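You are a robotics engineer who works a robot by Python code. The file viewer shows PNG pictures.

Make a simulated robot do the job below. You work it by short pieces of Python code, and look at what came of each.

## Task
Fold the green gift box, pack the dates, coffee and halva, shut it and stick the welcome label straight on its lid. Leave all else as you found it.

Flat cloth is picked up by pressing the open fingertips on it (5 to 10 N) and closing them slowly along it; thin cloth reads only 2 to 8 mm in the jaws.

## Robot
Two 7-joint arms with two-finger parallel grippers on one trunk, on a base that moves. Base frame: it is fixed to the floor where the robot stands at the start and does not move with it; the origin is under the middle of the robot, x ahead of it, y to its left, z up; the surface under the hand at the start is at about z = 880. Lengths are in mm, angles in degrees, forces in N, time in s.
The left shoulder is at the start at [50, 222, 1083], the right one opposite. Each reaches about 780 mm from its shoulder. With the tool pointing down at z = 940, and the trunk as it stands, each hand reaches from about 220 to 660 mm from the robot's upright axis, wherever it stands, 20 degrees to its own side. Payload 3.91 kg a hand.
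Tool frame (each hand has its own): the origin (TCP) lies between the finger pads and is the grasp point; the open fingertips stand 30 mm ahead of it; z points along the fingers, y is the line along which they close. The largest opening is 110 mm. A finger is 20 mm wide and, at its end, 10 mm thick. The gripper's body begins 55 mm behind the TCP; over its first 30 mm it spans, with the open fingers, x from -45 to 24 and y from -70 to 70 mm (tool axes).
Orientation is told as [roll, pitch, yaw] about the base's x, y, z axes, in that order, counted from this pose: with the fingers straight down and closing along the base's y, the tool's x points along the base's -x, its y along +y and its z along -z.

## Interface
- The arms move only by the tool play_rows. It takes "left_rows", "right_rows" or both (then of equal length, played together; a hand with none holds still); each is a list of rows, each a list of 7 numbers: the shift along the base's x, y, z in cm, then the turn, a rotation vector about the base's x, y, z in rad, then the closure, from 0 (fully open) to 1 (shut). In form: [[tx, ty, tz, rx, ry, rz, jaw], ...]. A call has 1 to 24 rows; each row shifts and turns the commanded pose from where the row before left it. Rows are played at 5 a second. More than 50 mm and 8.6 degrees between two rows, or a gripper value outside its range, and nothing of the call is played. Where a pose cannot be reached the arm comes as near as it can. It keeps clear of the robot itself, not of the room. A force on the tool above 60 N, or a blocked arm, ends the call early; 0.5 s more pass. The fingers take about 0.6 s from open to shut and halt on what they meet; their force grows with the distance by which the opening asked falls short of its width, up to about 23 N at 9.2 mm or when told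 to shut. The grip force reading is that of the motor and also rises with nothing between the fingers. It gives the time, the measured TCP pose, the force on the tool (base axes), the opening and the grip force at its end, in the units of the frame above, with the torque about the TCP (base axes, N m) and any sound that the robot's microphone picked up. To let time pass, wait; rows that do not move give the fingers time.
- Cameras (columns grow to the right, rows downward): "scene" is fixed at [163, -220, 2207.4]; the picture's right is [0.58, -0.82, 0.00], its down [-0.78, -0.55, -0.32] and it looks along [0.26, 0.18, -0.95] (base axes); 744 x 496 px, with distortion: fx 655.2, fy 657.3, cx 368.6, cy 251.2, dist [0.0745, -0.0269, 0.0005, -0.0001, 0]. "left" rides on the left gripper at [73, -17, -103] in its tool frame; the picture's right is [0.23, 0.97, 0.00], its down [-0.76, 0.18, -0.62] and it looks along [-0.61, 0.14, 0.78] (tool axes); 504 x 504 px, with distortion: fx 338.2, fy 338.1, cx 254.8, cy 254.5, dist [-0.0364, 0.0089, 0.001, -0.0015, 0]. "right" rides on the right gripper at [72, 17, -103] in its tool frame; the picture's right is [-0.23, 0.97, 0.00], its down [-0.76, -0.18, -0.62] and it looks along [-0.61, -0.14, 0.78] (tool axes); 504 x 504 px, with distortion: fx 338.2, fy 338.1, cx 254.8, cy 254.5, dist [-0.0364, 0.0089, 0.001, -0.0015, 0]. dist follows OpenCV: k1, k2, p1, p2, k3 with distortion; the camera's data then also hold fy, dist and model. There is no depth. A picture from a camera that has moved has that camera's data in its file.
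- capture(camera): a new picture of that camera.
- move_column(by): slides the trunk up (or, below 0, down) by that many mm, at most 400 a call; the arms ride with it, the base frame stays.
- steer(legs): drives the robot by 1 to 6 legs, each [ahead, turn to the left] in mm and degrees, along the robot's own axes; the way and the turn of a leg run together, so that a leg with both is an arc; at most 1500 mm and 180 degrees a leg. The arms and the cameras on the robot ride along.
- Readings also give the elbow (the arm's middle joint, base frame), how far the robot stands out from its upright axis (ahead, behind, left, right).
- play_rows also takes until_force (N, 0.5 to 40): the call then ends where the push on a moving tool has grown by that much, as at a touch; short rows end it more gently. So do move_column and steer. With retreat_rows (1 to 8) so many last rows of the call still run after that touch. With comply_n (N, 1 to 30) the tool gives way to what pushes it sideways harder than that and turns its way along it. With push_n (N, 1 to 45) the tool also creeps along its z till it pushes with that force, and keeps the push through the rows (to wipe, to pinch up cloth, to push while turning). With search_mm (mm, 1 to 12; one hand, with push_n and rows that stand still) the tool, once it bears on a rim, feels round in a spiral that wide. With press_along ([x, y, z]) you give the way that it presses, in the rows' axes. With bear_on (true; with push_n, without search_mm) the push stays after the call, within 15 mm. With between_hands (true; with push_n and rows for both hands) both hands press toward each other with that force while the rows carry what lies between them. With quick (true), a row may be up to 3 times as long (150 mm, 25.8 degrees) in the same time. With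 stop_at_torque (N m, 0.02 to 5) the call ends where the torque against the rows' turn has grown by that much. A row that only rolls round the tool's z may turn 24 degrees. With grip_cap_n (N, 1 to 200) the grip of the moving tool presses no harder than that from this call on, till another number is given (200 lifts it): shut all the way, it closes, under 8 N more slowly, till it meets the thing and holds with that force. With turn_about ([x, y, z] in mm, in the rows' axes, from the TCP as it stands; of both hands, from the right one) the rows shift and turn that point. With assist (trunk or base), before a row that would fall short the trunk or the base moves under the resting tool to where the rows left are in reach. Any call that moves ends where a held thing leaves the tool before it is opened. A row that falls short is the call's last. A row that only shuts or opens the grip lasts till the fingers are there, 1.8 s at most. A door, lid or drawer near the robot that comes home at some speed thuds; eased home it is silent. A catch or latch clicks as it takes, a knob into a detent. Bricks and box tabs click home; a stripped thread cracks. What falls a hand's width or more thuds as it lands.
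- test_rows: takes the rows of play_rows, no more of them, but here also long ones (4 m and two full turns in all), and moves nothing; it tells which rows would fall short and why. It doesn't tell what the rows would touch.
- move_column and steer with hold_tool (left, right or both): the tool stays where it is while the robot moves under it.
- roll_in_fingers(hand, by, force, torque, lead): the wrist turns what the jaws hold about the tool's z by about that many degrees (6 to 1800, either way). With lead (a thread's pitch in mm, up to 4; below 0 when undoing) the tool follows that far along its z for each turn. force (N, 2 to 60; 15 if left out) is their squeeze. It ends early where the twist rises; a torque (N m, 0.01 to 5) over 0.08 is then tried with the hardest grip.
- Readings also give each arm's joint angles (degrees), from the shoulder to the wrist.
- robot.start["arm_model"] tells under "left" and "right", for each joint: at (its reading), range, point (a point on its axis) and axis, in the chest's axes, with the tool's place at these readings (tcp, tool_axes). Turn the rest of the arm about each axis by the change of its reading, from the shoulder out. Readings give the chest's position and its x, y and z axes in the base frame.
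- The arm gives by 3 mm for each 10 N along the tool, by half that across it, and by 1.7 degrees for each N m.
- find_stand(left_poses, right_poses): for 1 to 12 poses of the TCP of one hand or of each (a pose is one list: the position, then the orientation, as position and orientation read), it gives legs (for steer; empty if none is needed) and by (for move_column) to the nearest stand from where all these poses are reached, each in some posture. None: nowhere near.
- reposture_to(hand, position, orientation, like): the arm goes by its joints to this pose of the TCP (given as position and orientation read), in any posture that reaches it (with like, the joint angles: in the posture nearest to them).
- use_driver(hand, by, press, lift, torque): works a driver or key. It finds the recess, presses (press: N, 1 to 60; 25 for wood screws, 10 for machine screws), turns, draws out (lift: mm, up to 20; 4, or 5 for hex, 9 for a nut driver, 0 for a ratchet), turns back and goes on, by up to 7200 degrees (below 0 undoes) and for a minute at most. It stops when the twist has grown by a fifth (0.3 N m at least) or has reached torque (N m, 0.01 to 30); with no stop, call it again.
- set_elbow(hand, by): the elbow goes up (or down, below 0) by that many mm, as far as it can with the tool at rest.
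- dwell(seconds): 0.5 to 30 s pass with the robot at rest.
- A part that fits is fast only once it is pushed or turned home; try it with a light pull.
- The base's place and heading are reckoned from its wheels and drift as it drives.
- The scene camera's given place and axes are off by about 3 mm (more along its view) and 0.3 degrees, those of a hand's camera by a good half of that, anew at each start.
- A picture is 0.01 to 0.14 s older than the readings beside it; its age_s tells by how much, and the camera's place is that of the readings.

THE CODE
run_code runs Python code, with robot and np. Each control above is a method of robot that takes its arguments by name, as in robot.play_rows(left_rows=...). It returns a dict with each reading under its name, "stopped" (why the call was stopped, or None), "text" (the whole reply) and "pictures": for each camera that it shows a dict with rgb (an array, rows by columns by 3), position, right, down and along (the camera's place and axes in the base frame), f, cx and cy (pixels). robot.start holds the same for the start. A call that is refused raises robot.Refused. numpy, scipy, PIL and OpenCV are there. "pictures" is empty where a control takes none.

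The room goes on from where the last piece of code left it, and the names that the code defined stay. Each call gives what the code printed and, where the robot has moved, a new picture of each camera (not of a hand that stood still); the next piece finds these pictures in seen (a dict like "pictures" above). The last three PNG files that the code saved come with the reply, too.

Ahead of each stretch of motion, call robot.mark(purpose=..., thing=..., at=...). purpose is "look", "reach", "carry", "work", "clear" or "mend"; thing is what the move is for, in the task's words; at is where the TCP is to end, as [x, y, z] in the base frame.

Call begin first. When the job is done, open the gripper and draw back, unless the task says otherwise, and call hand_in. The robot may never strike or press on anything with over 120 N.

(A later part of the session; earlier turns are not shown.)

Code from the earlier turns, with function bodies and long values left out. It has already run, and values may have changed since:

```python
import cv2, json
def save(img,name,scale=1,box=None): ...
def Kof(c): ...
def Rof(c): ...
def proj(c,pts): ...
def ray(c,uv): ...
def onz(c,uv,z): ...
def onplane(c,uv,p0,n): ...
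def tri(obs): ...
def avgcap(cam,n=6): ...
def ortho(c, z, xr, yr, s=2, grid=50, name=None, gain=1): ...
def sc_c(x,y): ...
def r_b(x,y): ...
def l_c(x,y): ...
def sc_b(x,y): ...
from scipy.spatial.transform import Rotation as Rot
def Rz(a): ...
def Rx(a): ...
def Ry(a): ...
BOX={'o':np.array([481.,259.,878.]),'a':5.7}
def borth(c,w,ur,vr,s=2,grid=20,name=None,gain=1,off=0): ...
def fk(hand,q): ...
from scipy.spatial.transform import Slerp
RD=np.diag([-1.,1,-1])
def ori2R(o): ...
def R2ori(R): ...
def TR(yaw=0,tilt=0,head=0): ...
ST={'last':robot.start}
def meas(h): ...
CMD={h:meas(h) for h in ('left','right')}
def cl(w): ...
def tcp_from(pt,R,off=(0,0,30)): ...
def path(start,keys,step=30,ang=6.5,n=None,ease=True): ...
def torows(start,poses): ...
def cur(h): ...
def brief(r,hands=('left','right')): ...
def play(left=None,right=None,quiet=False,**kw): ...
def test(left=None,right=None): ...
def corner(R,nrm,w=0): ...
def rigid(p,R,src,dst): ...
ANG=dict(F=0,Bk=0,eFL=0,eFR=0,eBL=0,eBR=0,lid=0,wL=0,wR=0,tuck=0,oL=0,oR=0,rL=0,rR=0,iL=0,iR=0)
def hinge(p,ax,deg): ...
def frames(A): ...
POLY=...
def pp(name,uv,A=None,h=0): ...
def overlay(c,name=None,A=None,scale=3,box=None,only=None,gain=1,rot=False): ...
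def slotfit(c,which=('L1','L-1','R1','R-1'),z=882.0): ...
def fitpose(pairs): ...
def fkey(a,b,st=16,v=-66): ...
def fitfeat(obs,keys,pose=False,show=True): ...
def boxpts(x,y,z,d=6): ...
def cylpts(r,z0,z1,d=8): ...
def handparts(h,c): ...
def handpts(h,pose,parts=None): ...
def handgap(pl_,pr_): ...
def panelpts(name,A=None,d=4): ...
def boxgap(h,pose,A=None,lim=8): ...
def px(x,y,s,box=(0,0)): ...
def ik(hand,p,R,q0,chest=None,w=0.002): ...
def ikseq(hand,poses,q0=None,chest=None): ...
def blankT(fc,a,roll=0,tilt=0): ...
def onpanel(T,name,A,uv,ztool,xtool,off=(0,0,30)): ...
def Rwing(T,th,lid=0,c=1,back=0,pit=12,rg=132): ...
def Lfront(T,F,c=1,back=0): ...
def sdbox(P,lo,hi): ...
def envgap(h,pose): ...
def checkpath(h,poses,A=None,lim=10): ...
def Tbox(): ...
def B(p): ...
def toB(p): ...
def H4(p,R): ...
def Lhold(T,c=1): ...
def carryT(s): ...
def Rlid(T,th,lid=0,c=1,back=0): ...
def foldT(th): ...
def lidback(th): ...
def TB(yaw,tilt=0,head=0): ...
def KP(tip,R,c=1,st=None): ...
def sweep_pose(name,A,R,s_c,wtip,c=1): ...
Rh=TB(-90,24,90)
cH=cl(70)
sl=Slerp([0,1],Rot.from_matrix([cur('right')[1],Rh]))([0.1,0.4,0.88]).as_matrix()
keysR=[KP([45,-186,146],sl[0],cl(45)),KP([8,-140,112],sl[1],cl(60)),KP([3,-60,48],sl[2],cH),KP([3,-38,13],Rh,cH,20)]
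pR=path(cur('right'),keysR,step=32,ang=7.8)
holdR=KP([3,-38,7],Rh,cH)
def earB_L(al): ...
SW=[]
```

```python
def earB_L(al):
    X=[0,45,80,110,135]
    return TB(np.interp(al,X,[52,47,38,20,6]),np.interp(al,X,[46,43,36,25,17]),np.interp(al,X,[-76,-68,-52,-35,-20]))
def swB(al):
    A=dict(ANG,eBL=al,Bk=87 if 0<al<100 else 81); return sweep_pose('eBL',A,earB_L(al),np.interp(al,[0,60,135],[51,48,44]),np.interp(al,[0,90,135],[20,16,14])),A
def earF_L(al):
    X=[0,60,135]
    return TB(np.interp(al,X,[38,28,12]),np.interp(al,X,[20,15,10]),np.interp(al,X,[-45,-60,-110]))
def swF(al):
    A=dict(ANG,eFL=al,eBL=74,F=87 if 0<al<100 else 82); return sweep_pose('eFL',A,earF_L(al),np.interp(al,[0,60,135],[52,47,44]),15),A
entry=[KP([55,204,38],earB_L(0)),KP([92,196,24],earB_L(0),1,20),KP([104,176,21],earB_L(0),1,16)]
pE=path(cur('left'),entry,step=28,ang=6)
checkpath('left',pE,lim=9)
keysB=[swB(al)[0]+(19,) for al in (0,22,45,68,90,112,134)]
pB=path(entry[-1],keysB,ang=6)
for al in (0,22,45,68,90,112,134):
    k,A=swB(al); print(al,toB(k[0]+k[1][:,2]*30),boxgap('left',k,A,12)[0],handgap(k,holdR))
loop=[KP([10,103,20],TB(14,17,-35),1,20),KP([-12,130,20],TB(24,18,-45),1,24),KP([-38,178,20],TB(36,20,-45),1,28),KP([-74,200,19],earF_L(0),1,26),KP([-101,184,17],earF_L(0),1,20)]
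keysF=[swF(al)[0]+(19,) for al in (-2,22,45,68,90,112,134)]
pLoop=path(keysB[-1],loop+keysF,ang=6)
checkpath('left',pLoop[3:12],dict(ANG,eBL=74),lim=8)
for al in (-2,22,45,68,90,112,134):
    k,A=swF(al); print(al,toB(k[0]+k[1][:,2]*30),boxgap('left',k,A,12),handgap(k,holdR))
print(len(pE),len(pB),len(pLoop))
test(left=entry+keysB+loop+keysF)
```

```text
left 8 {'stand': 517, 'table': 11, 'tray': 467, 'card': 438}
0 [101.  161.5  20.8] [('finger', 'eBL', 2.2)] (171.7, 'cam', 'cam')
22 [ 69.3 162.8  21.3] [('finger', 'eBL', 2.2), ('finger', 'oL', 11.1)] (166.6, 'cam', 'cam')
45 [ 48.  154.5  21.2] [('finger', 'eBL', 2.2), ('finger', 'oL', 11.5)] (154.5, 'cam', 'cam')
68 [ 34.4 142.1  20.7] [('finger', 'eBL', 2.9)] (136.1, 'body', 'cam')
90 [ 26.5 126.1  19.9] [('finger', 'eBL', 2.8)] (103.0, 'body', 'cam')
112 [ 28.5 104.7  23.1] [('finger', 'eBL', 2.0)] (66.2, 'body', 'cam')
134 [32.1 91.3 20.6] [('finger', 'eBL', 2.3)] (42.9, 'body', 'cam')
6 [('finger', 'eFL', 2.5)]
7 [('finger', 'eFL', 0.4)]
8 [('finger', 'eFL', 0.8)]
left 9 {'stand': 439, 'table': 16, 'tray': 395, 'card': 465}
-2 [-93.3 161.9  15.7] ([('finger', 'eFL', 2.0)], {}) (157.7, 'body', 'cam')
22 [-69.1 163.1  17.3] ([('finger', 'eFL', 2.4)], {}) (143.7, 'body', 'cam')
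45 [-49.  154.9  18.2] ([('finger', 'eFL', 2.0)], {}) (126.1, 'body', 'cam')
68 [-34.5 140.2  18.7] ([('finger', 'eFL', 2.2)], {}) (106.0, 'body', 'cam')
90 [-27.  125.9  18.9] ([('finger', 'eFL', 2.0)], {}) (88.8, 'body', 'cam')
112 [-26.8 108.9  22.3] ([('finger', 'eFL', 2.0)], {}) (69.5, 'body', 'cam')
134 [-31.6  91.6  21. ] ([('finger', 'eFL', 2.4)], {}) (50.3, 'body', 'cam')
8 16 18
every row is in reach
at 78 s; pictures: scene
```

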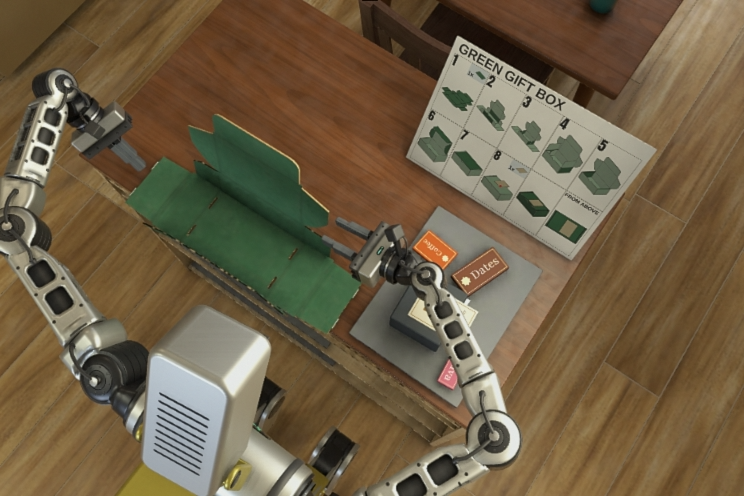

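```python
robot.mark(purpose='reach',thing='base and back-left ear of the gift box',at=[float(x) for x in pE[-1][0]])
pE=path(cur('left'),entry,n=len(pR))
r=play(pE,pR)
k=cur('right')
r=play(right=[(k[0]-[0,0,2],k[1],k[2])]+[(k[0]-[0,0,4],k[1],k[2])]*4,push_n=14,bear_on=True,press_along=[0,0,-1])
L19=avgcap('left',2); S19=avgcap('scene',3)
overlay(S19,'a.png',box=(80,80,400,350),scale=4)
overlay(L19,'b.png',box=(0,0,504,340),scale=2.6,gain=1.2)
```

```text
t 81.7 stopped: None
  left tcp [475.4 472.1 920.7] ori [-39.1, 26.5, 44.2] tipB [100.8 178.2  19.9] F [-0.3, 0.6, -0.3] T [0.02, 0.01, -0.02] w 0.1 g 18.4 err [-3.2  2.1 -1.1]
     q [101.1, 67.9, -116.9, 51.1, -30.1, 85.5, -151.6] elb [174.9, 491.1, 1099.2]
  right tcp [389.3 221.8 920.6] ori [-0.5, 24.1, -88.7] tipB [  2.8 -36.5  13.2] F [0.3, -0.2, 0.1] T [-0.04, 0.01, -0.02] w 70.0 g 0.1 err [-0.   1.4  0.2]
     q [100.0, -13.2, -99.9, 70.2, -71.5, 58.5, -11.5] elb [332.6, -135.0, 1130.0]
  >> left joints allow a turn about the tool's z of: [20.0, -330.0]
  >> right joints allow a turn about the tool's z of: [200.0, -160.0]
  chest [-0.5, -0.2, 1084.8]
t 83.0 stopped: None
  right tcp [389.1 222.1 914.8] ori [-0.1, 24.5, -88.6] tipB [  2.8 -36.    7.5] F [-1.8, -1.8, 14.0] T [-0.02, -0.13, 0.05] w 69.5 g 0.2 err [0. 0. 0.]
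     q [99.3, -13.0, -100.5, 70.6, -72.3, 57.3, -11.3] elb [330.4, -138.2, 1124.3]
  >> right joints allow a turn about the tool's z of: [200.0, -160.0]
  chest [-0.4, -0.1, 1083.2]
at 83 s; pictures: scene, right, left, a.png, b.png
```

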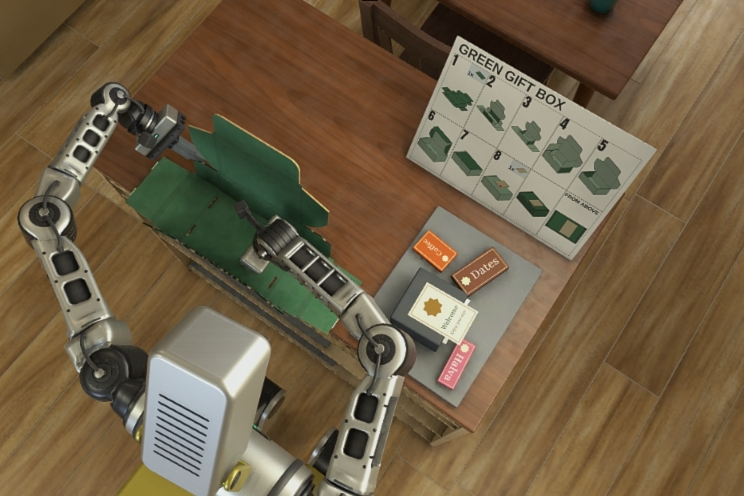

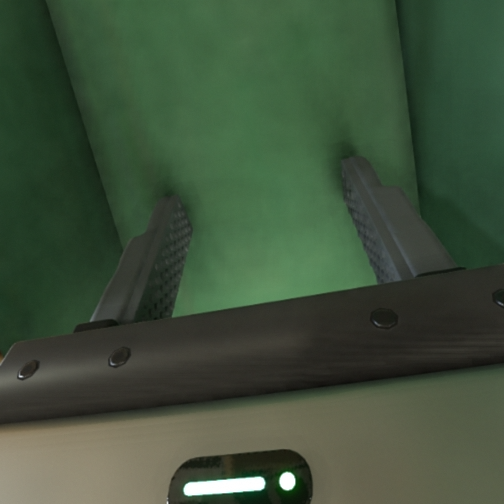

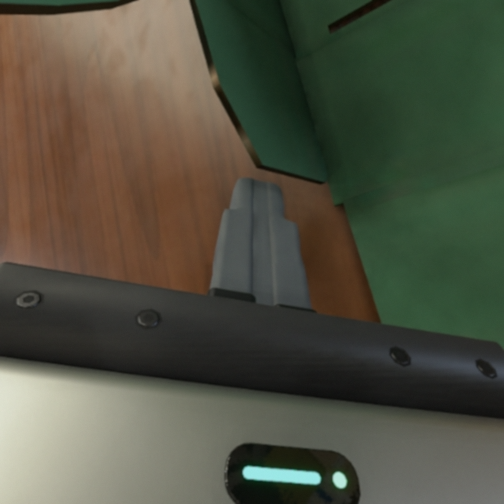

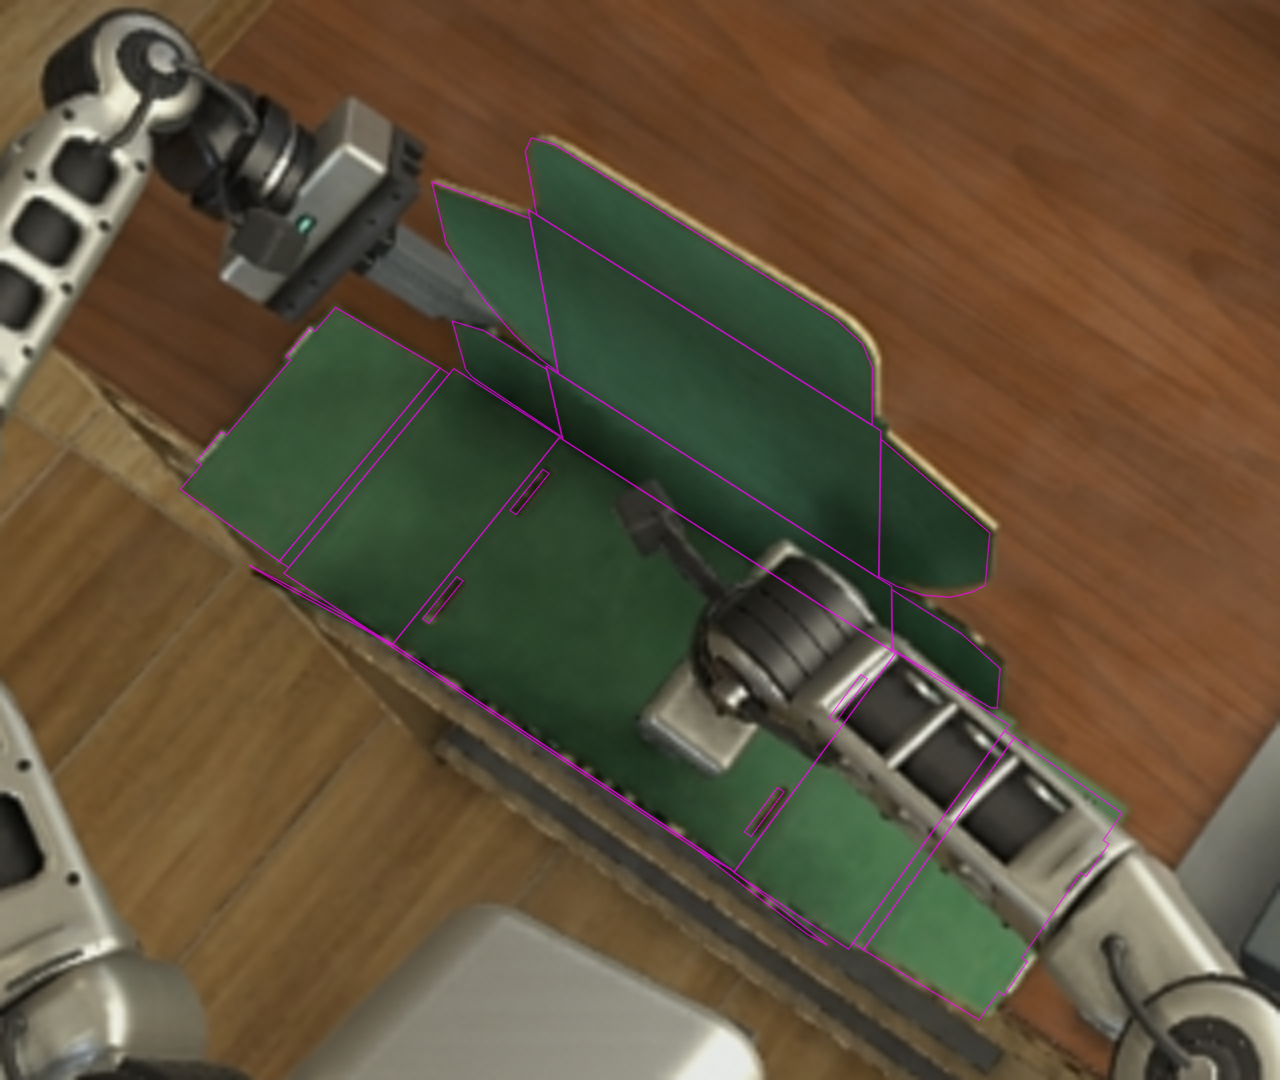

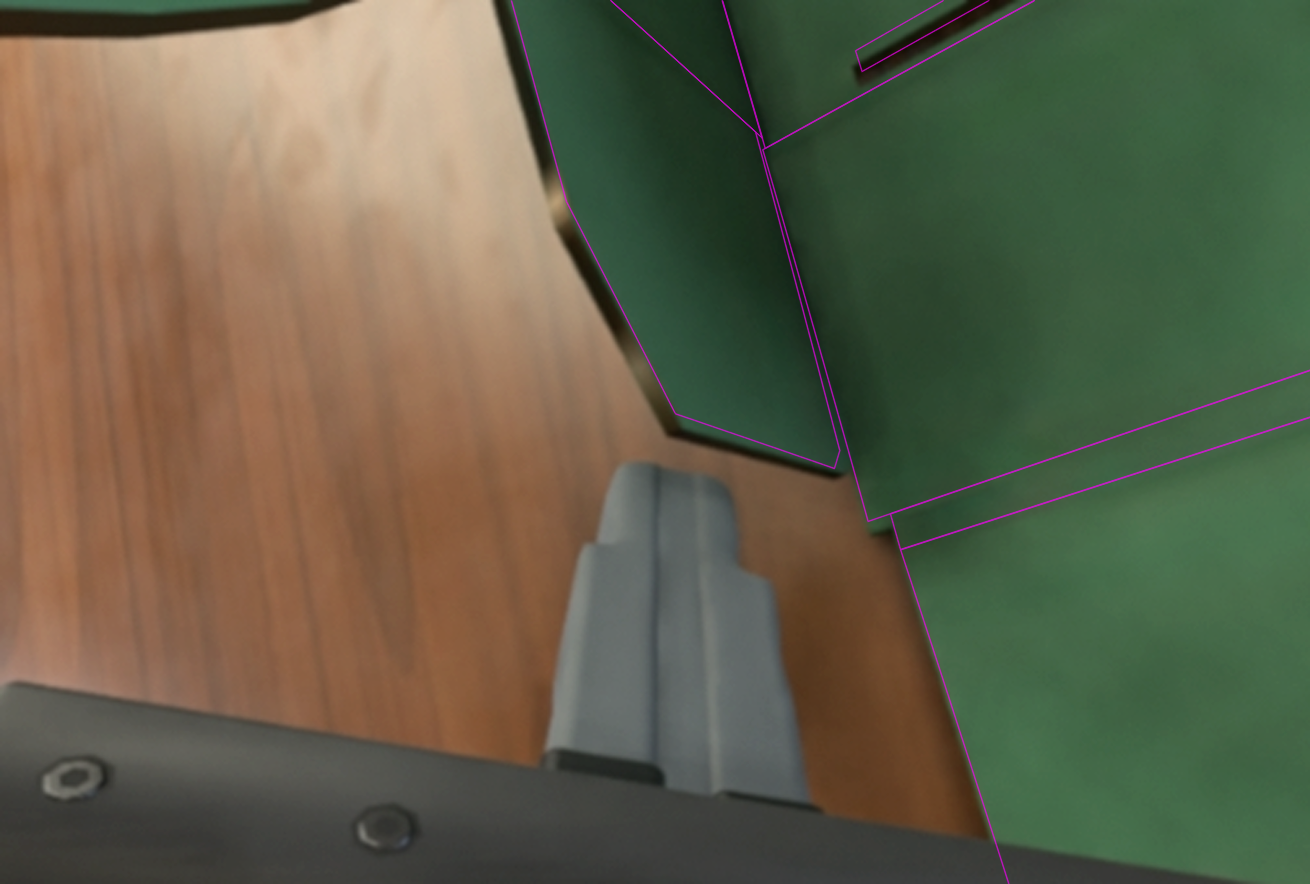

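```python
BOX['o'][:2]=[385,271.5]
keysB=[swB(al)[0]+(19,) for al in (0,22,45,68,90,112,134)]
pB=path(cur('left'),keysB,ang=6.5)
robot.mark(purpose='work',thing='back-left ear of the gift box',at=[float(x) for x in pB[-1][0]])
r=play(left=pB)
r=robot.dwell(seconds=3); ST['last']=r; brief(r)
L20=avgcap('left',2); S20=avgcap('scene',3)
overlay(L20,'b.png',A=dict(ANG,eBL=134),box=(0,0,504,340),scale=2.6,gain=1.2)
```

```text
t 86.8 stopped: None
  left tcp [404.4 366.  929.5] ori [-8.2, -15.7, 9.5] tipB [30.4 90.8 20.9] F [-0.3, 0.9, 0.1] T [0.0, 0.0, -0.01] w 0.1 g 18.3 err [-1.8 -0.5  0.2]
     q [109.2, 85.0, -105.0, 116.2, -90.5, 75.9, -140.2] elb [93.8, 516.7, 1094.0]
  >> left joints allow a turn about the tool's z of: [30.0, -310.0]
  chest [-0.6, -0.2, 1083.3]
t 89.8 stopped: None
  left tcp [404.5 366.2 929.4] ori [-8.2, -15.7, 9.5] tipB [30.5 91.  20.8] F [-0.4, 0.2, 0.9] T [-0.02, 0.01, 0.03] w 0.1 g 18.1 err [-1.7 -0.3  0.1]
     q [109.2, 85.0, -105.0, 116.2, -90.5, 75.9, -140.2] elb [93.8, 516.7, 1094.0]
  right tcp [389.1 222.1 914.8] ori [-0.1, 24.5, -88.6] tipB [  2.8 -37.    7.5] F [-1.7, -3.0, 14.7] T [0.0, -0.05, -0.01] w 69.5 g 0.1 err [0. 0. 0.]
     q [99.3, -13.1, -100.5, 70.5, -72.3, 57.3, -11.4] elb [330.4, -138.2, 1124.3]
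  chest [-0.6, -0.2, 1083.2]
at 90 s; pictures: scene, left, b.png
```

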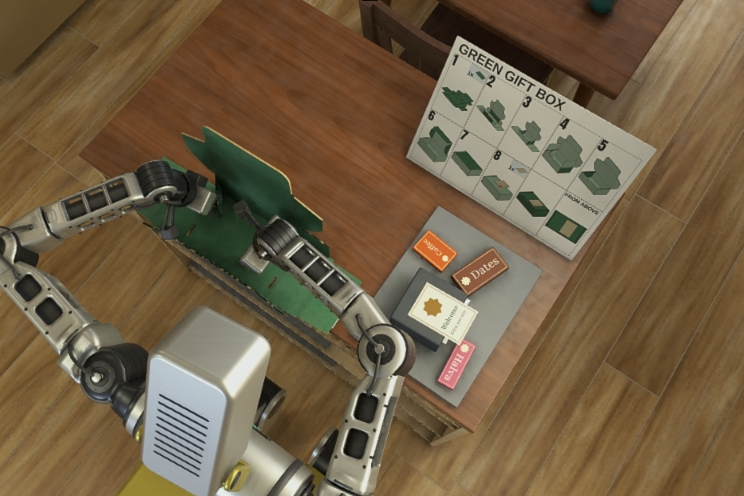

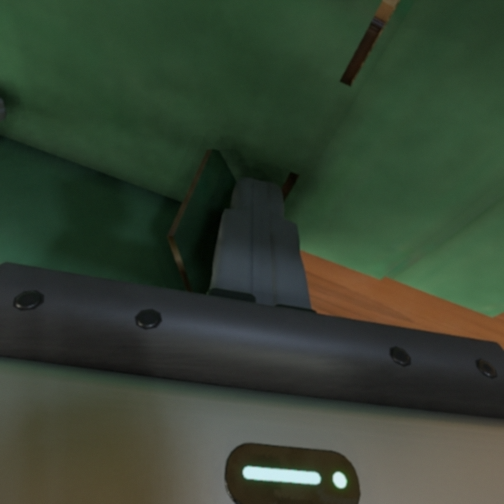

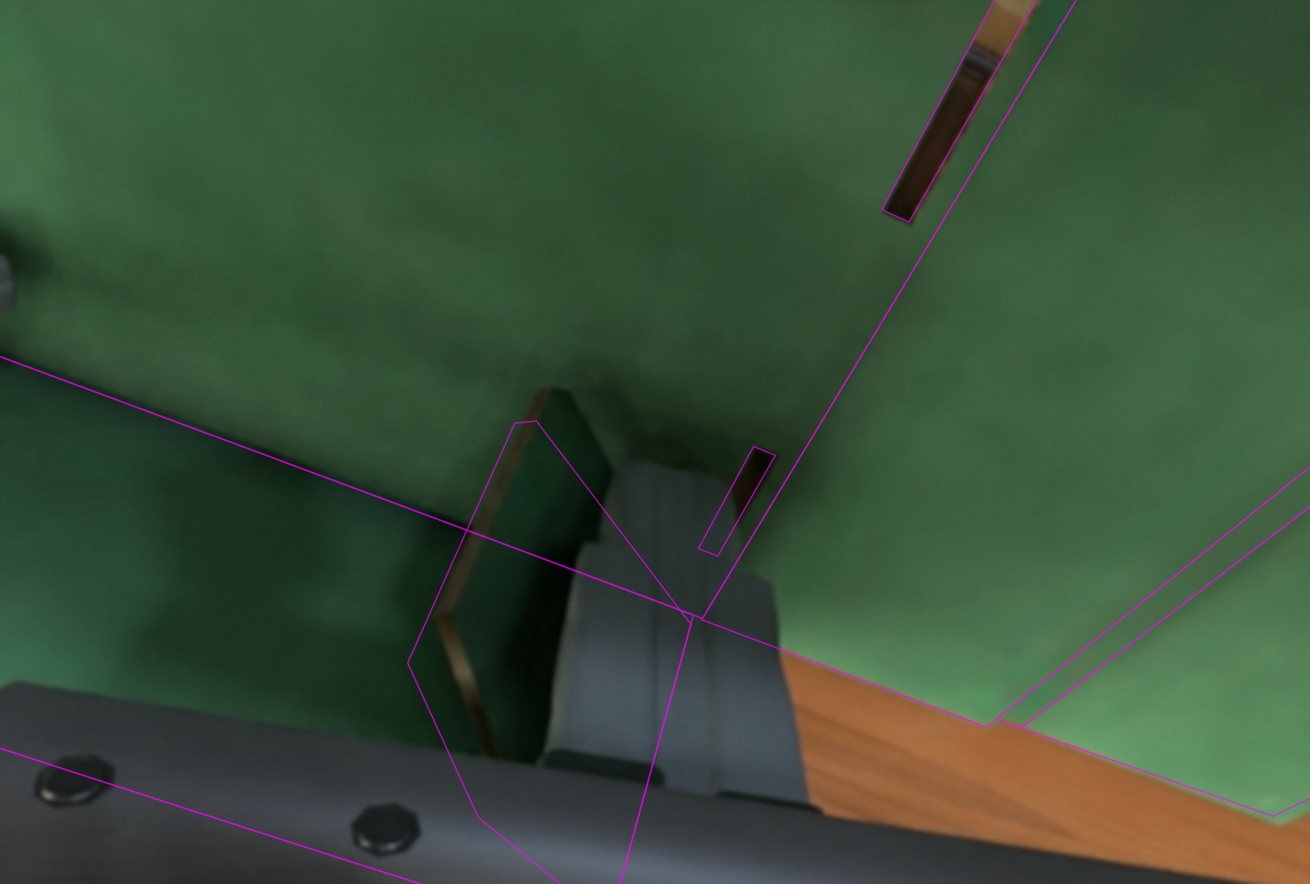

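```python
loop=[KP([10,103,20],TB(14,17,-35),1,20),KP([-12,132,20],TB(24,18,-45),1,24),KP([-38,180,20],TB(36,20,-45),1,28),KP([-74,202,19],earF_L(0),1,26),KP([-102,186,17],earF_L(0),1,20)]
keysF=[swF(al)[0]+(19,) for al in (-2,22,45,68,90,114,138)]
pLoop=path(cur('left'),loop+keysF,ang=6)
robot.mark(purpose='work',thing='front-left ear of the gift box',at=[float(x) for x in pLoop[-1][0]])
r=play(left=pLoop)
r=robot.dwell(seconds=3); ST['last']=r; brief(r)
L21=avgcap('left',2); S21=avgcap('scene',3)
ANG.update(eBL=72)
overlay(L21,'b.png',A=dict(ANG,eFL=134),box=(0,0,504,340),scale=2.6,gain=1.2)
```

```text
t 94.0 stopped: None
  left tcp [350.5 362.5 928.5] ori [-8.3, 5.2, 13.0] tipB [-33.9  87.1  18.9] F [-0.3, 0.8, 0.7] T [0.0, 0.01, 0.01] w 0.1 g 18.0 err [-0.7 -1.6 -1.8]
     q [111.0, 83.6, -106.0, 112.7, -76.3, 91.9, -137.2] elb [103.7, 513.4, 1094.9]
  >> left joints allow a turn about the tool's z of: [30.0, -310.0]
  chest [-0.5, -0.2, 1082.9]
t 97.0 stopped: None
  left tcp [350.6 362.8 928.6] ori [-8.5, 5.1, 13.2] tipB [-33.7  87.3  19. ] F [0.4, 0.0, 0.1] T [0.0, -0.03, 0.03] w 0.1 g 18.4 err [-0.6 -1.3 -1.7]
     q [111.0, 83.7, -106.0, 112.7, -76.2, 91.8, -137.2] elb [99.4, 515.9, 1098.9]
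  right tcp [389.2 222.2 914.8] ori [-0.1, 24.5, -88.6] tipB [  2.9 -37.    7.5] F [-1.4, -1.7, 15.3] T [-0.03, -0.08, -0.01] w 69.5 g 0.0 err [0.1 0.1 0. ]
     q [99.3, -13.1, -100.5, 70.5, -72.3, 57.3, -11.4] elb [331.8, -136.4, 1125.7]
  chest [-0.5, -0.2, 1082.9]
at 97 s; pictures: scene, left, b.png
```

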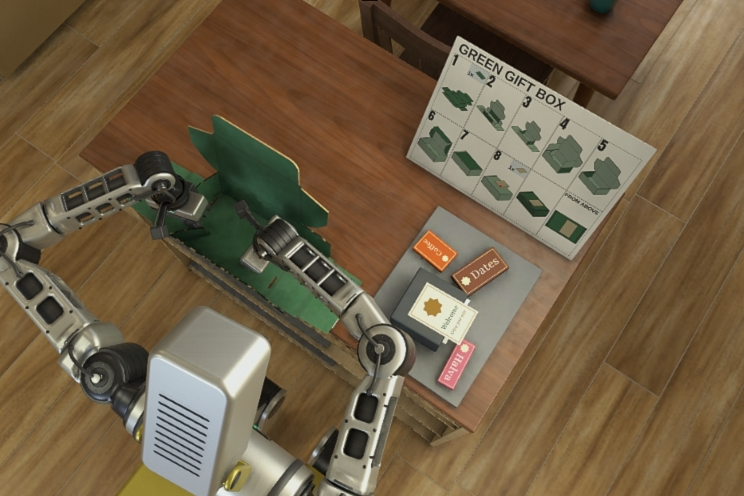

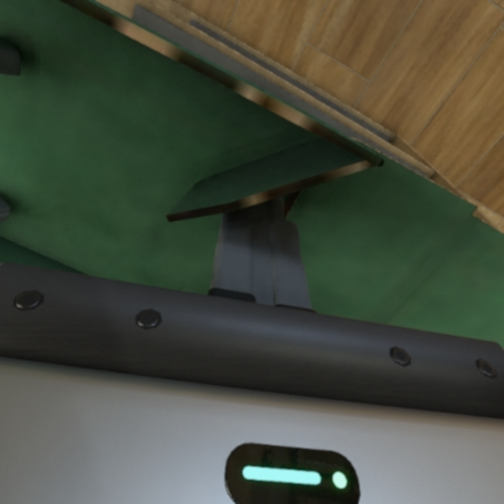

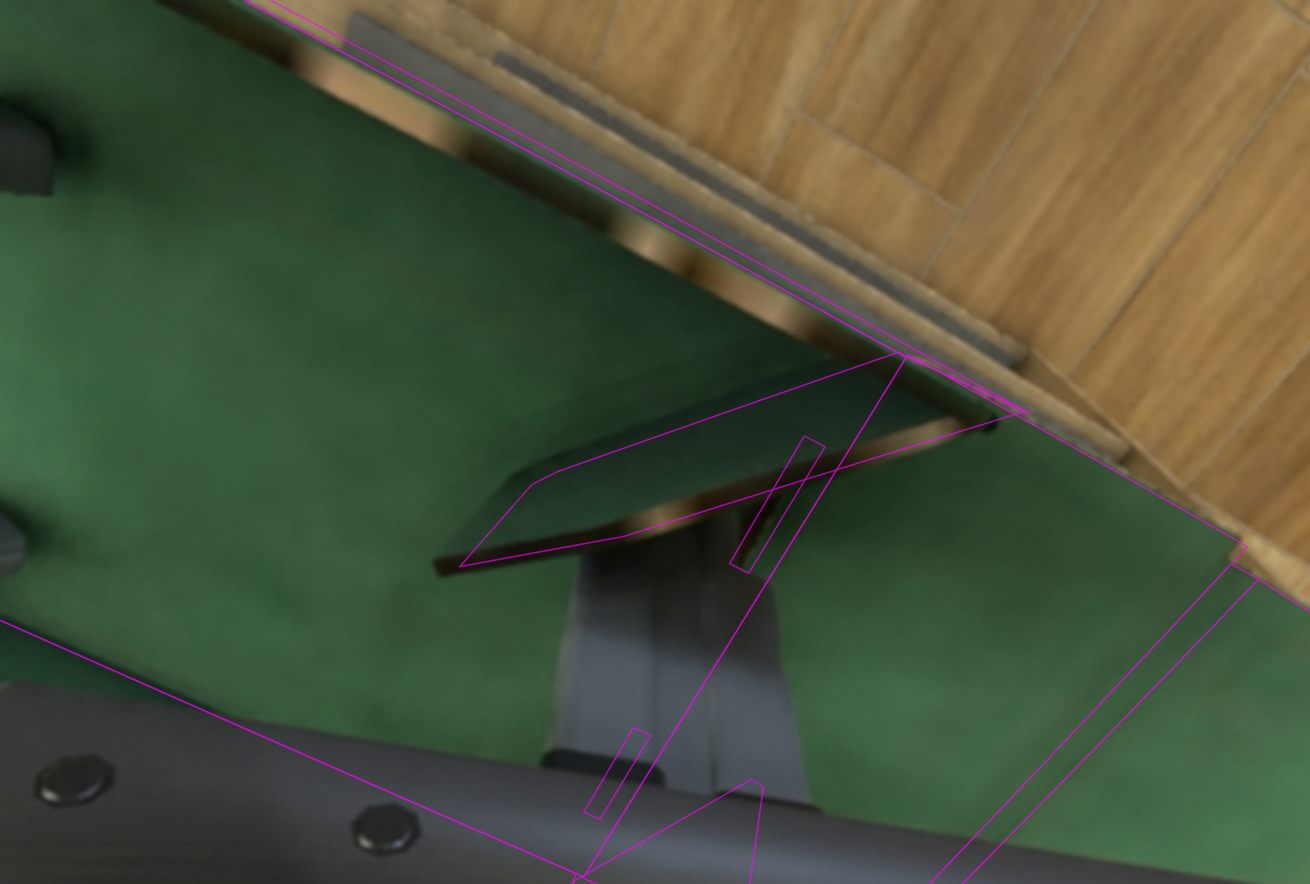

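```python
ANG.update(eFL=76,eBL=72,F=83,Bk=82)
def sideA(n,be,ga):
    A=dict(ANG); A['o'+n]=be; A['r'+n]=ga/2; A['i'+n]=ga/2
    for e in('eF','eB'): A[e+n]=max(A[e+n],min(90,be+8) if be>62 else 0)
    return A
def side_pose(n,be,ga,d,u,R,op,clr=0.0):
    "leading fingertip on the inner wall's outer face, d from its crease"
    s=1 if n=='L' else -1; A=sideA(n,be,ga); M=Tbox()@frames(A)['i'+n]; nrm=-M[:3,2]
    inward=Tbox()[:3,:3]@np.array([0,-s,0.]); sy=np.sign(R[:,1]@inward) if op>0 else 0
    pt=M[:3,:3]@np.array([u,s*(192.5+d),0.25])+M[:3,3]
    pose=(tcp_from(pt,R,(0,sy*(op/2+3),30)),R,cl(op))
    F=handparts('left',pose[2])['finger']
    if op>0: F=F[F[:,1]*sy>0]
    Fl=(F@R.T+pose[0]-M[:3,3])@M[:3,:3]
    ins=(np.abs(Fl[:,0])<66)&(Fl[:,1]*s>193)&(Fl[:,1]*s<263)
    dd=Fl[ins,2].max()-0.25+clr
    return (pose[0]+nrm*dd,R,pose[2]),A
def pinch_pose(n,be,ga,d,u,tilt,yaw,vout=114.3,lean=0):
    "inner pad edge on the inner wall, outer pad edge on the outer wall"
    s=1 if n=='L' else -1; A=sideA(n,be,ga); q=pp('i'+n,(u,s*(192.5+d)),A,-1.25)
    op=(vout-s*q[1])/np.cos(np.radians(tilt))
    R=Rz(BOX['a'])@Ry(-lean)@Rx(-s*tilt)@Rz(yaw)@RD
    inward=Tbox()[:3,:3]@np.array([0,-s,0.]); sy=np.sign(R[:,1]@inward)
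    return (tcp_from(B(q),R,(0,sy*op/2,30)),R,cl(op)),A
def TS(n,yaw,tilt,lean=0):
    s=1 if n=='L' else -1
    return Rz(BOX['a'])@Ry(-lean)@Rx(-s*tilt)@Rz(yaw)@RD
LS=[]
for be,ga,d,u,yaw,tilt,op in [(0.5,0.5,57,-58,90,30,0),(6,5,56,-58,90,30,0),(14,11,52,-56,88,30,0),(24,17,47,-50,78,30,0),(36,23,44,-42,62,28,0),(50,28,43,-32,44,26,0),(64,33,43,-22,27,24,10),(78,38,43,-14,12,23,28),(90,45,43,-8,3,22,44),(90.5,62,42,-4,0,22,52)]:
    LS.append(side_pose('L',be,ga,d,u,TS('L',yaw,tilt,np.interp(be,[0,14,90],[0,0,6])),op))
for ga,d,tilt in [(80,42,22),(100,43,20),(120,45,15),(140,49,9),(158,53,4),(172,55,0)]:
    LS.append(pinch_pose('L',90,ga,d,0,tilt,0,lean=6))
for k,A in LS:
    print(A['oL'],A['rL']*2,toB(k[0]+k[1][:,2]*30),round(110*(1-k[2])),boxgap('left',k,A,7)[0],envgap('left',k)['table'],handgap(k,holdR))
R90=TS('L',90,30)
exitL=[KP([-22,108,20],earF_L(112),1,18),KP([-20,136,22],earF_L(70),1,22),KP([-30,175,26],TB(48,22,-65),1,28),KP([-52,250,26],TB(78,28,-85),1,28),KP([-58,286,6],R90,1,20),KP([-58,280,-20],R90,1,16)]
print(toB(LS[0][0][0]+LS[0][0][1][:,2]*30))
test(left=exitL+[k for k,A in LS])
q=ikseq('left',exitL[2:]+[k for k,A in LS][::2])
```

```text
0.5 0.5 [-58.  250.2 -38.9] 0 [('finger', 'iL', 0.8)] 1 (230.4, 'cam', 'cam')
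6 5.0 [-58.  252.8  -9. ] 0 [('finger', 'iL', 0.9)] 5 (229.3, 'cam', 'cam')
14 11.0 [-56.  248.5  18.9] 0 [('finger', 'iL', 0.9)] 14 (224.3, 'cam', 'cam')
24 17.0 [-50.  235.1  49. ] 0 [('finger', 'iL', 1.1)] 44 (214.2, 'cam', 'cam')
36 23.0 [-42.  215.   77.5] 0 [('finger', 'iL', 1.0)] 71 (203.8, 'cam', 'cam')
50 28.0 [-32.  186.2 102.4] 0 [('finger', 'iL', 1.6)] 96 (173.7, 'body', 'cam')
64 33.0 [-25.4 157.6 114.6] 10 [('finger', 'iL', 0.7)] 107 (145.4, 'body', 'cam')
78 38.0 [-16.9 130.3 114.8] 28 [('finger', 'iL', 1.5)] 105 (113.1, 'finger', 'cam')
90 45.0 [ -8.3 106.4 105.2] 44 [('finger', 'iL', 1.7)] 92 (82.0, 'finger', 'cam')
90.5 62.0 [-2.9 99.6 91.5] 52 [('finger', 'iL', 1.3)] 77 (75.3, 'finger', 'cam')
90 80.0 [ 1.  90.8 78.9] 51 [('finger', 'oL', 0.9), ('finger', 'rL', 3.1), ('finger', 'iL', 0.7)] 65 (66.8, 'body', 'cam')
90 100.0 [ 0.9 89.7 63.8] 52 [('finger', 'eFL', 4.5), ('finger', 'eBL', 3.5), ('finger', 'oL', 1.0), ('finger', 'iL', 1.0)] 51 (58.3, 'body', 'cam')
90 120.0 [ 0.7 90.9 50.4] 48 [('finger', 'eFL', 3.4), ('finger', 'eBL', 3.2), ('finger', 'oL', 0.9), ('finger', 'iL', 1.3)] 41 (50.5, 'body', 'cam')
90 140.0 [ 0.3 94.2 37.1] 41 [('finger', 'eFL', 3.1), ('finger', 'eBL', 3.3), ('finger', 'oL', 0.9), ('finger', 'iL', 1.1)] 31 (46.5, 'body', 'cam')
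90 158.0 [ 0.1 99.8 26.4] 29 [('finger', 'eFL', 3.3), ('finger', 'eBL', 3.5), ('finger', 'oL', 1.1), ('finger', 'rL', 5.0), ('finger', 'iL', 0.9)] 24 (44.0, 'body', 'cam')
90 172.0 [  0.  105.8  21. ] 17 [('finger', 'eFL', 3.1), ('finger', 'eBL', 3.1), ('finger', 'oL', 0.9), ('finger', 'rL', 1.8), ('finger', 'iL', 0.7)] 20 (44.8, 'body', 'cam')
[-58.  250.2 -38.9]
every row is in reach
[ 112.   99. -104.  102.  -73.   87. -126.] err 0.0 elb [  28.  519. 1069.] wr [ 314.  519. 1110.]
[ 111.   95. -105.   78.  -65.   99. -114.] err 0.0 elb [  46.  520. 1076.] wr [ 315.  623. 1100.]
[ 108.   90. -109.   64.  -62.  101. -112.] err 0.0 elb [  68.  520. 1082.] wr [ 317.  666. 1077.]
[ 105.   91. -112.   66.  -60.   96. -114.] err 0.0 elb [  66.  520. 1080.] wr [ 317.  660. 1051.]
[ 104.   93. -113.   74.  -60.   91. -109.] err 0.0 elb [  54.  520. 1076.] wr [ 318.  630. 1032.]
[ 109.   94. -106.   75.  -63.  100. -105.] err 0.0 elb [  52.  520. 1078.] wr [ 320.  628. 1089.]
[ 115.   93. -100.   83.  -64.  105. -120.] err 0.0 elb [  57.  520. 1082.] wr [ 329.  588. 1152.]
[ 118.   90.  -97.   94.  -64.  103. -140.] err 0.0 elb [  70.  519. 1091.] wr [ 339.  518. 1195.]
[ 117.   87.  -98.  103.  -65.   95. -156.] err 0.0 elb [  83.  518. 1097.] wr [ 350.  460. 1188.]
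[ 114.   86. -100.  105.  -66.   89. -159.] err 0.0 elb [  89.  517. 1096.] wr [ 360.  444. 1162.]
[ 112.   85. -102.  109.  -74.   87. -155.] err 0.0 elb [  92.  517. 1096.] wr [ 360.  419. 1142.]
[ 111.   83. -104.  114.  -85.   88. -148.] err 0.0 elb [ 102.  515. 1098.] wr [ 359.  386. 1125.]
at 97 s; pictures: scene
```

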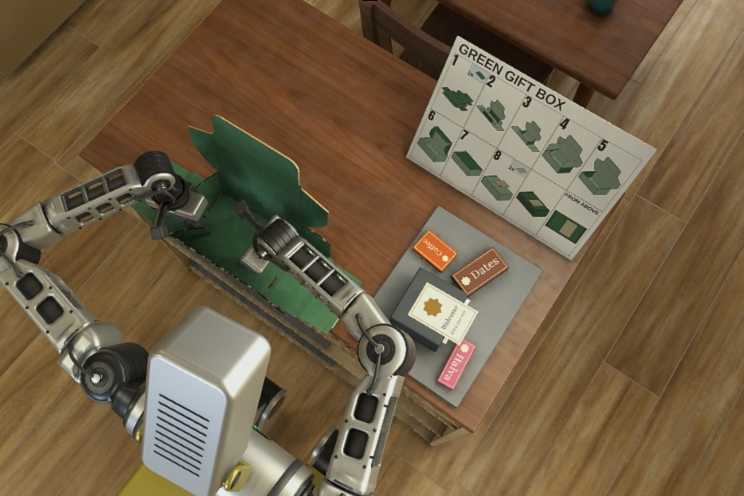

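```python
exitL=[KP([-23,108,20],earF_L(112),1,18),KP([-21,136,22],earF_L(70),1,22),KP([-31,175,27],TB(48,22,-65),1,28),KP([-54,250,27],TB(78,28,-85),1,28),KP([-61,285,6],R90,1,20),KP([-61,275,-18],R90,1,16),KP([-61,259,-20],R90,1,12)]
pX=path(cur('left'),exitL,ang=7)
checkpath('left',pX[4:],lim=5)
robot.mark(purpose='reach',thing='left side wall of the gift box',at=[float(x) for x in pX[-1][0]])
r=play(left=pX)
L22=avgcap('left',2); S22=avgcap('scene',5)
overlay(S22,'a.png',box=(110,110,330,300),scale=6)
overlay(L22,'b.png',box=(0,0,504,340),scale=2.6,gain=1.2)
```

```text
12 [('finger', 'iL', 1.4)]
13 [('finger', 'iL', 0.8)]
left 14 {'stand': 471, 'table': 4, 'tray': 429, 'card': 489}
t 100.9 stopped: None
  left tcp [314.9 544.1 885.1] ori [-0.1, 30.0, 91.6] tipB [-62.9 259.3 -20.9] F [-1.4, 2.2, 0.6] T [-0.02, 0.01, 0.03] w 0.1 g 18.3 err [-1.9  0.3 -0.9]
     q [101.8, 93.6, -107.2, 72.9, -60.8, 94.7, -109.1] elb [52.0, 516.4, 1074.7]
  >> left joints allow a turn about the tool's z of: [60.0, -280.0]
  chest [0.3, -0.4, 1081.5]
at 101 s; pictures: scene, left, a.png, b.png
```

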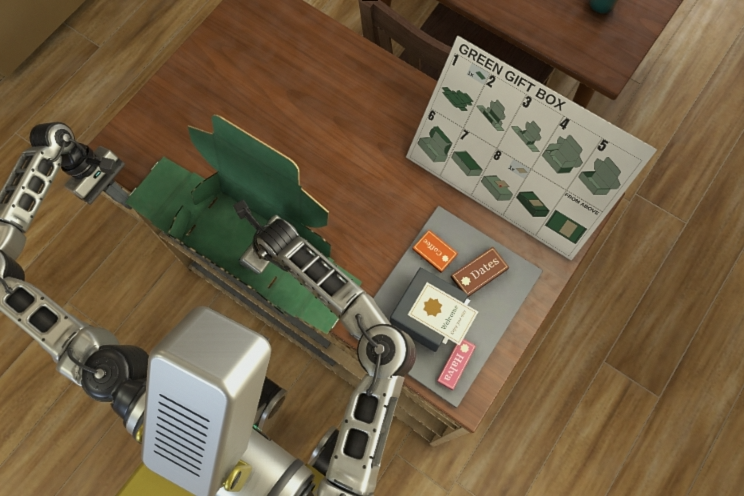

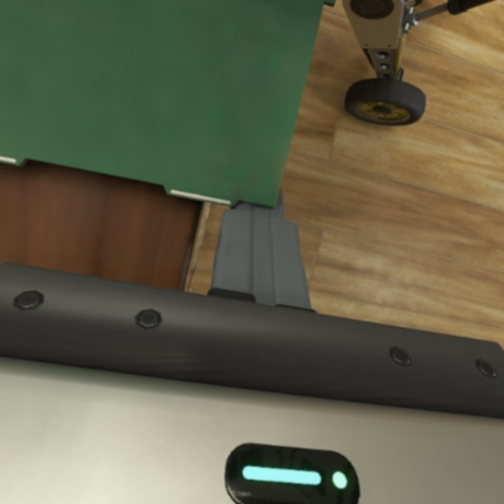

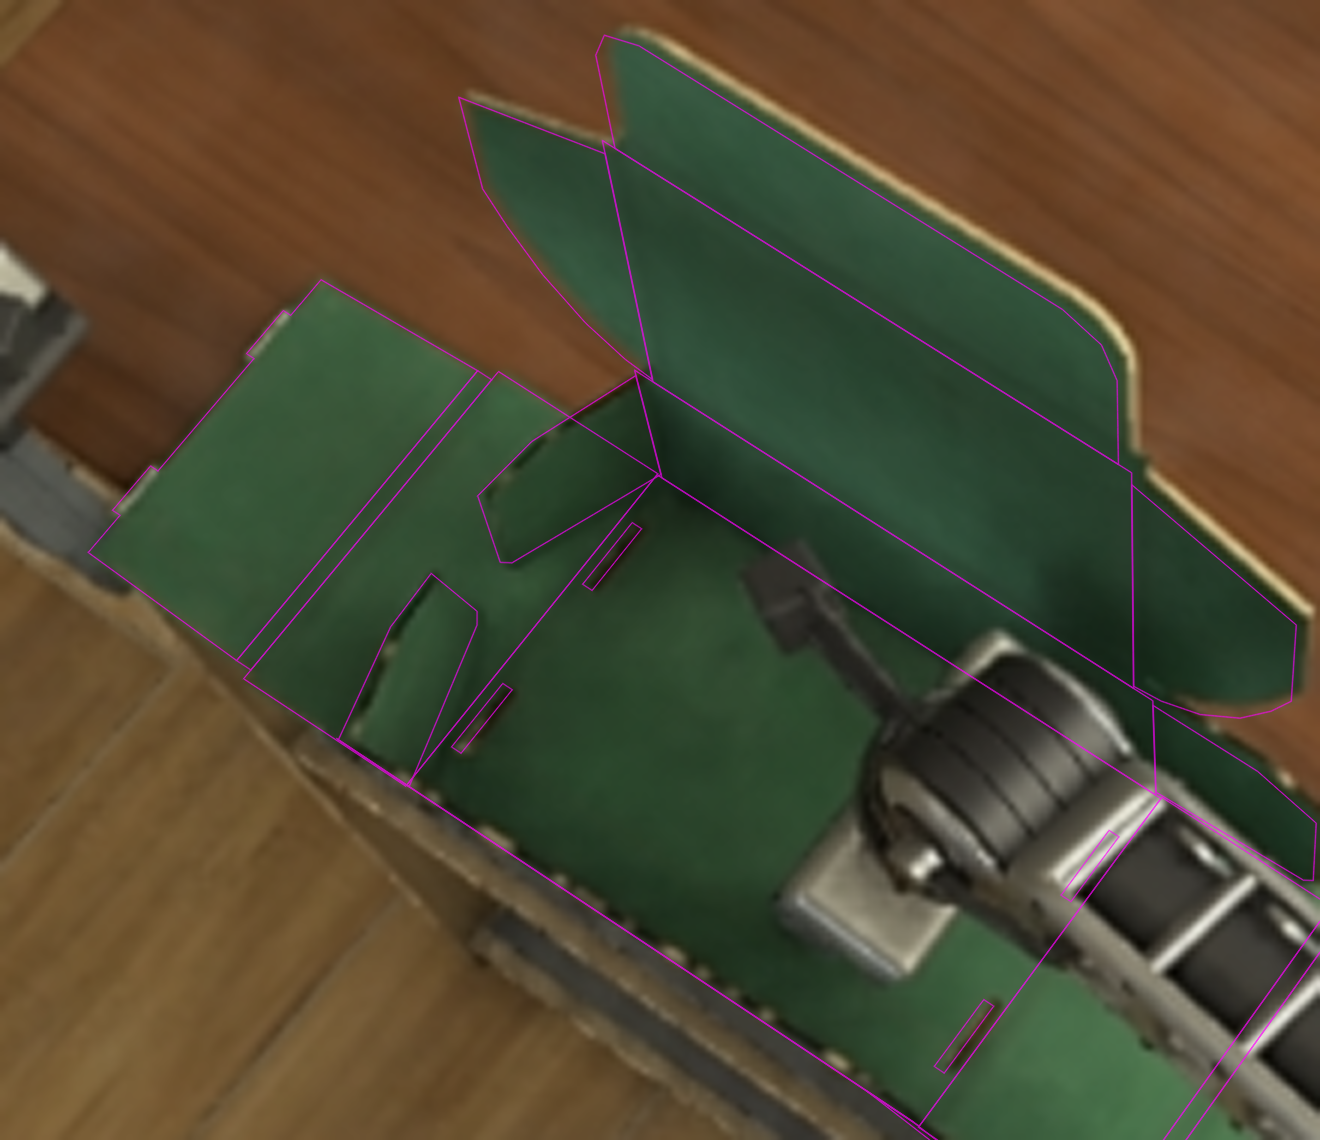

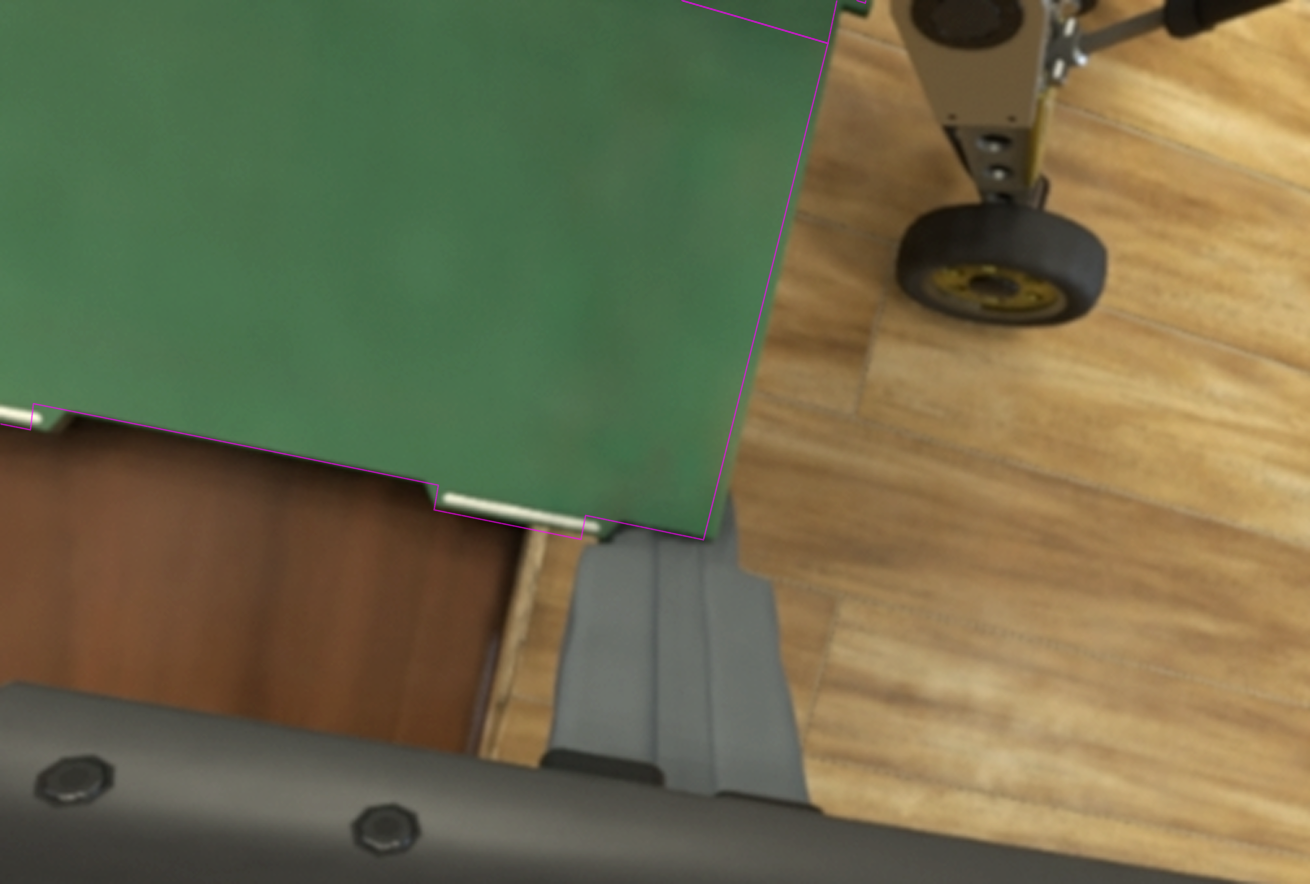

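```python
keys=[k+(22,) for k,A in LS[1:10]]
keys[0]=(keys[0][0]+[-2,0,3],)+keys[0][1:3]+(14,)
pS=path(cur('left'),keys,ang=7.5)
print(len(pS))
robot.mark(purpose='work',thing='left side wall of the gift box',at=[float(x) for x in pS[-1][0]])
r=play(left=pS); brief(r,('right',))
L23=avgcap('left',2); S23=avgcap('scene',5)
overlay(S23,'a.png',A=LS[9][1],box=(110,110,330,300),scale=6)
overlay(L23,'b.png',A=LS[9][1],box=(0,0,504,340),scale=2.6,gain=1.2)
```

```text
17
t 104.8 stopped: None
  left tcp [373.5 381.2 999. ] ori [-22.5, -5.7, 1.0] tipB [-6.  98.5 91.4] F [-3.4, -0.3, 4.8] T [-0.18, 0.11, -0.14] w 52.8 g 1.3 err [-2.8 -1.  -0.1]
     q [105.6, 86.5, -88.9, 103.2, -65.6, 93.0, -159.3] elb [85.9, 518.6, 1091.0]
  >> left joints allow a turn about the tool's z of: [10.0, -330.0]
  chest [0.2, -0.7, 1081.5]
t 104.8 stopped: None
  right tcp [391.2 220.8 914. ] ori [0.0, 24.6, -89.0] tipB [  5.  -38.4   6.7] F [1.8, -0.6, 14.3] T [0.01, -0.05, -0.19] w 69.8 g 0.0 err [ 2.1 -1.3 -0.8]
     q [99.6, -12.9, -100.4, 70.6, -72.3, 57.3, -10.8] elb [330.7, -136.7, 1126.7]
  >> left joints allow a turn about the tool's z of: [10.0, -330.0]
  chest [0.2, -0.7, 1081.5]
at 105 s; pictures: scene, left, a.png, b.png
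```

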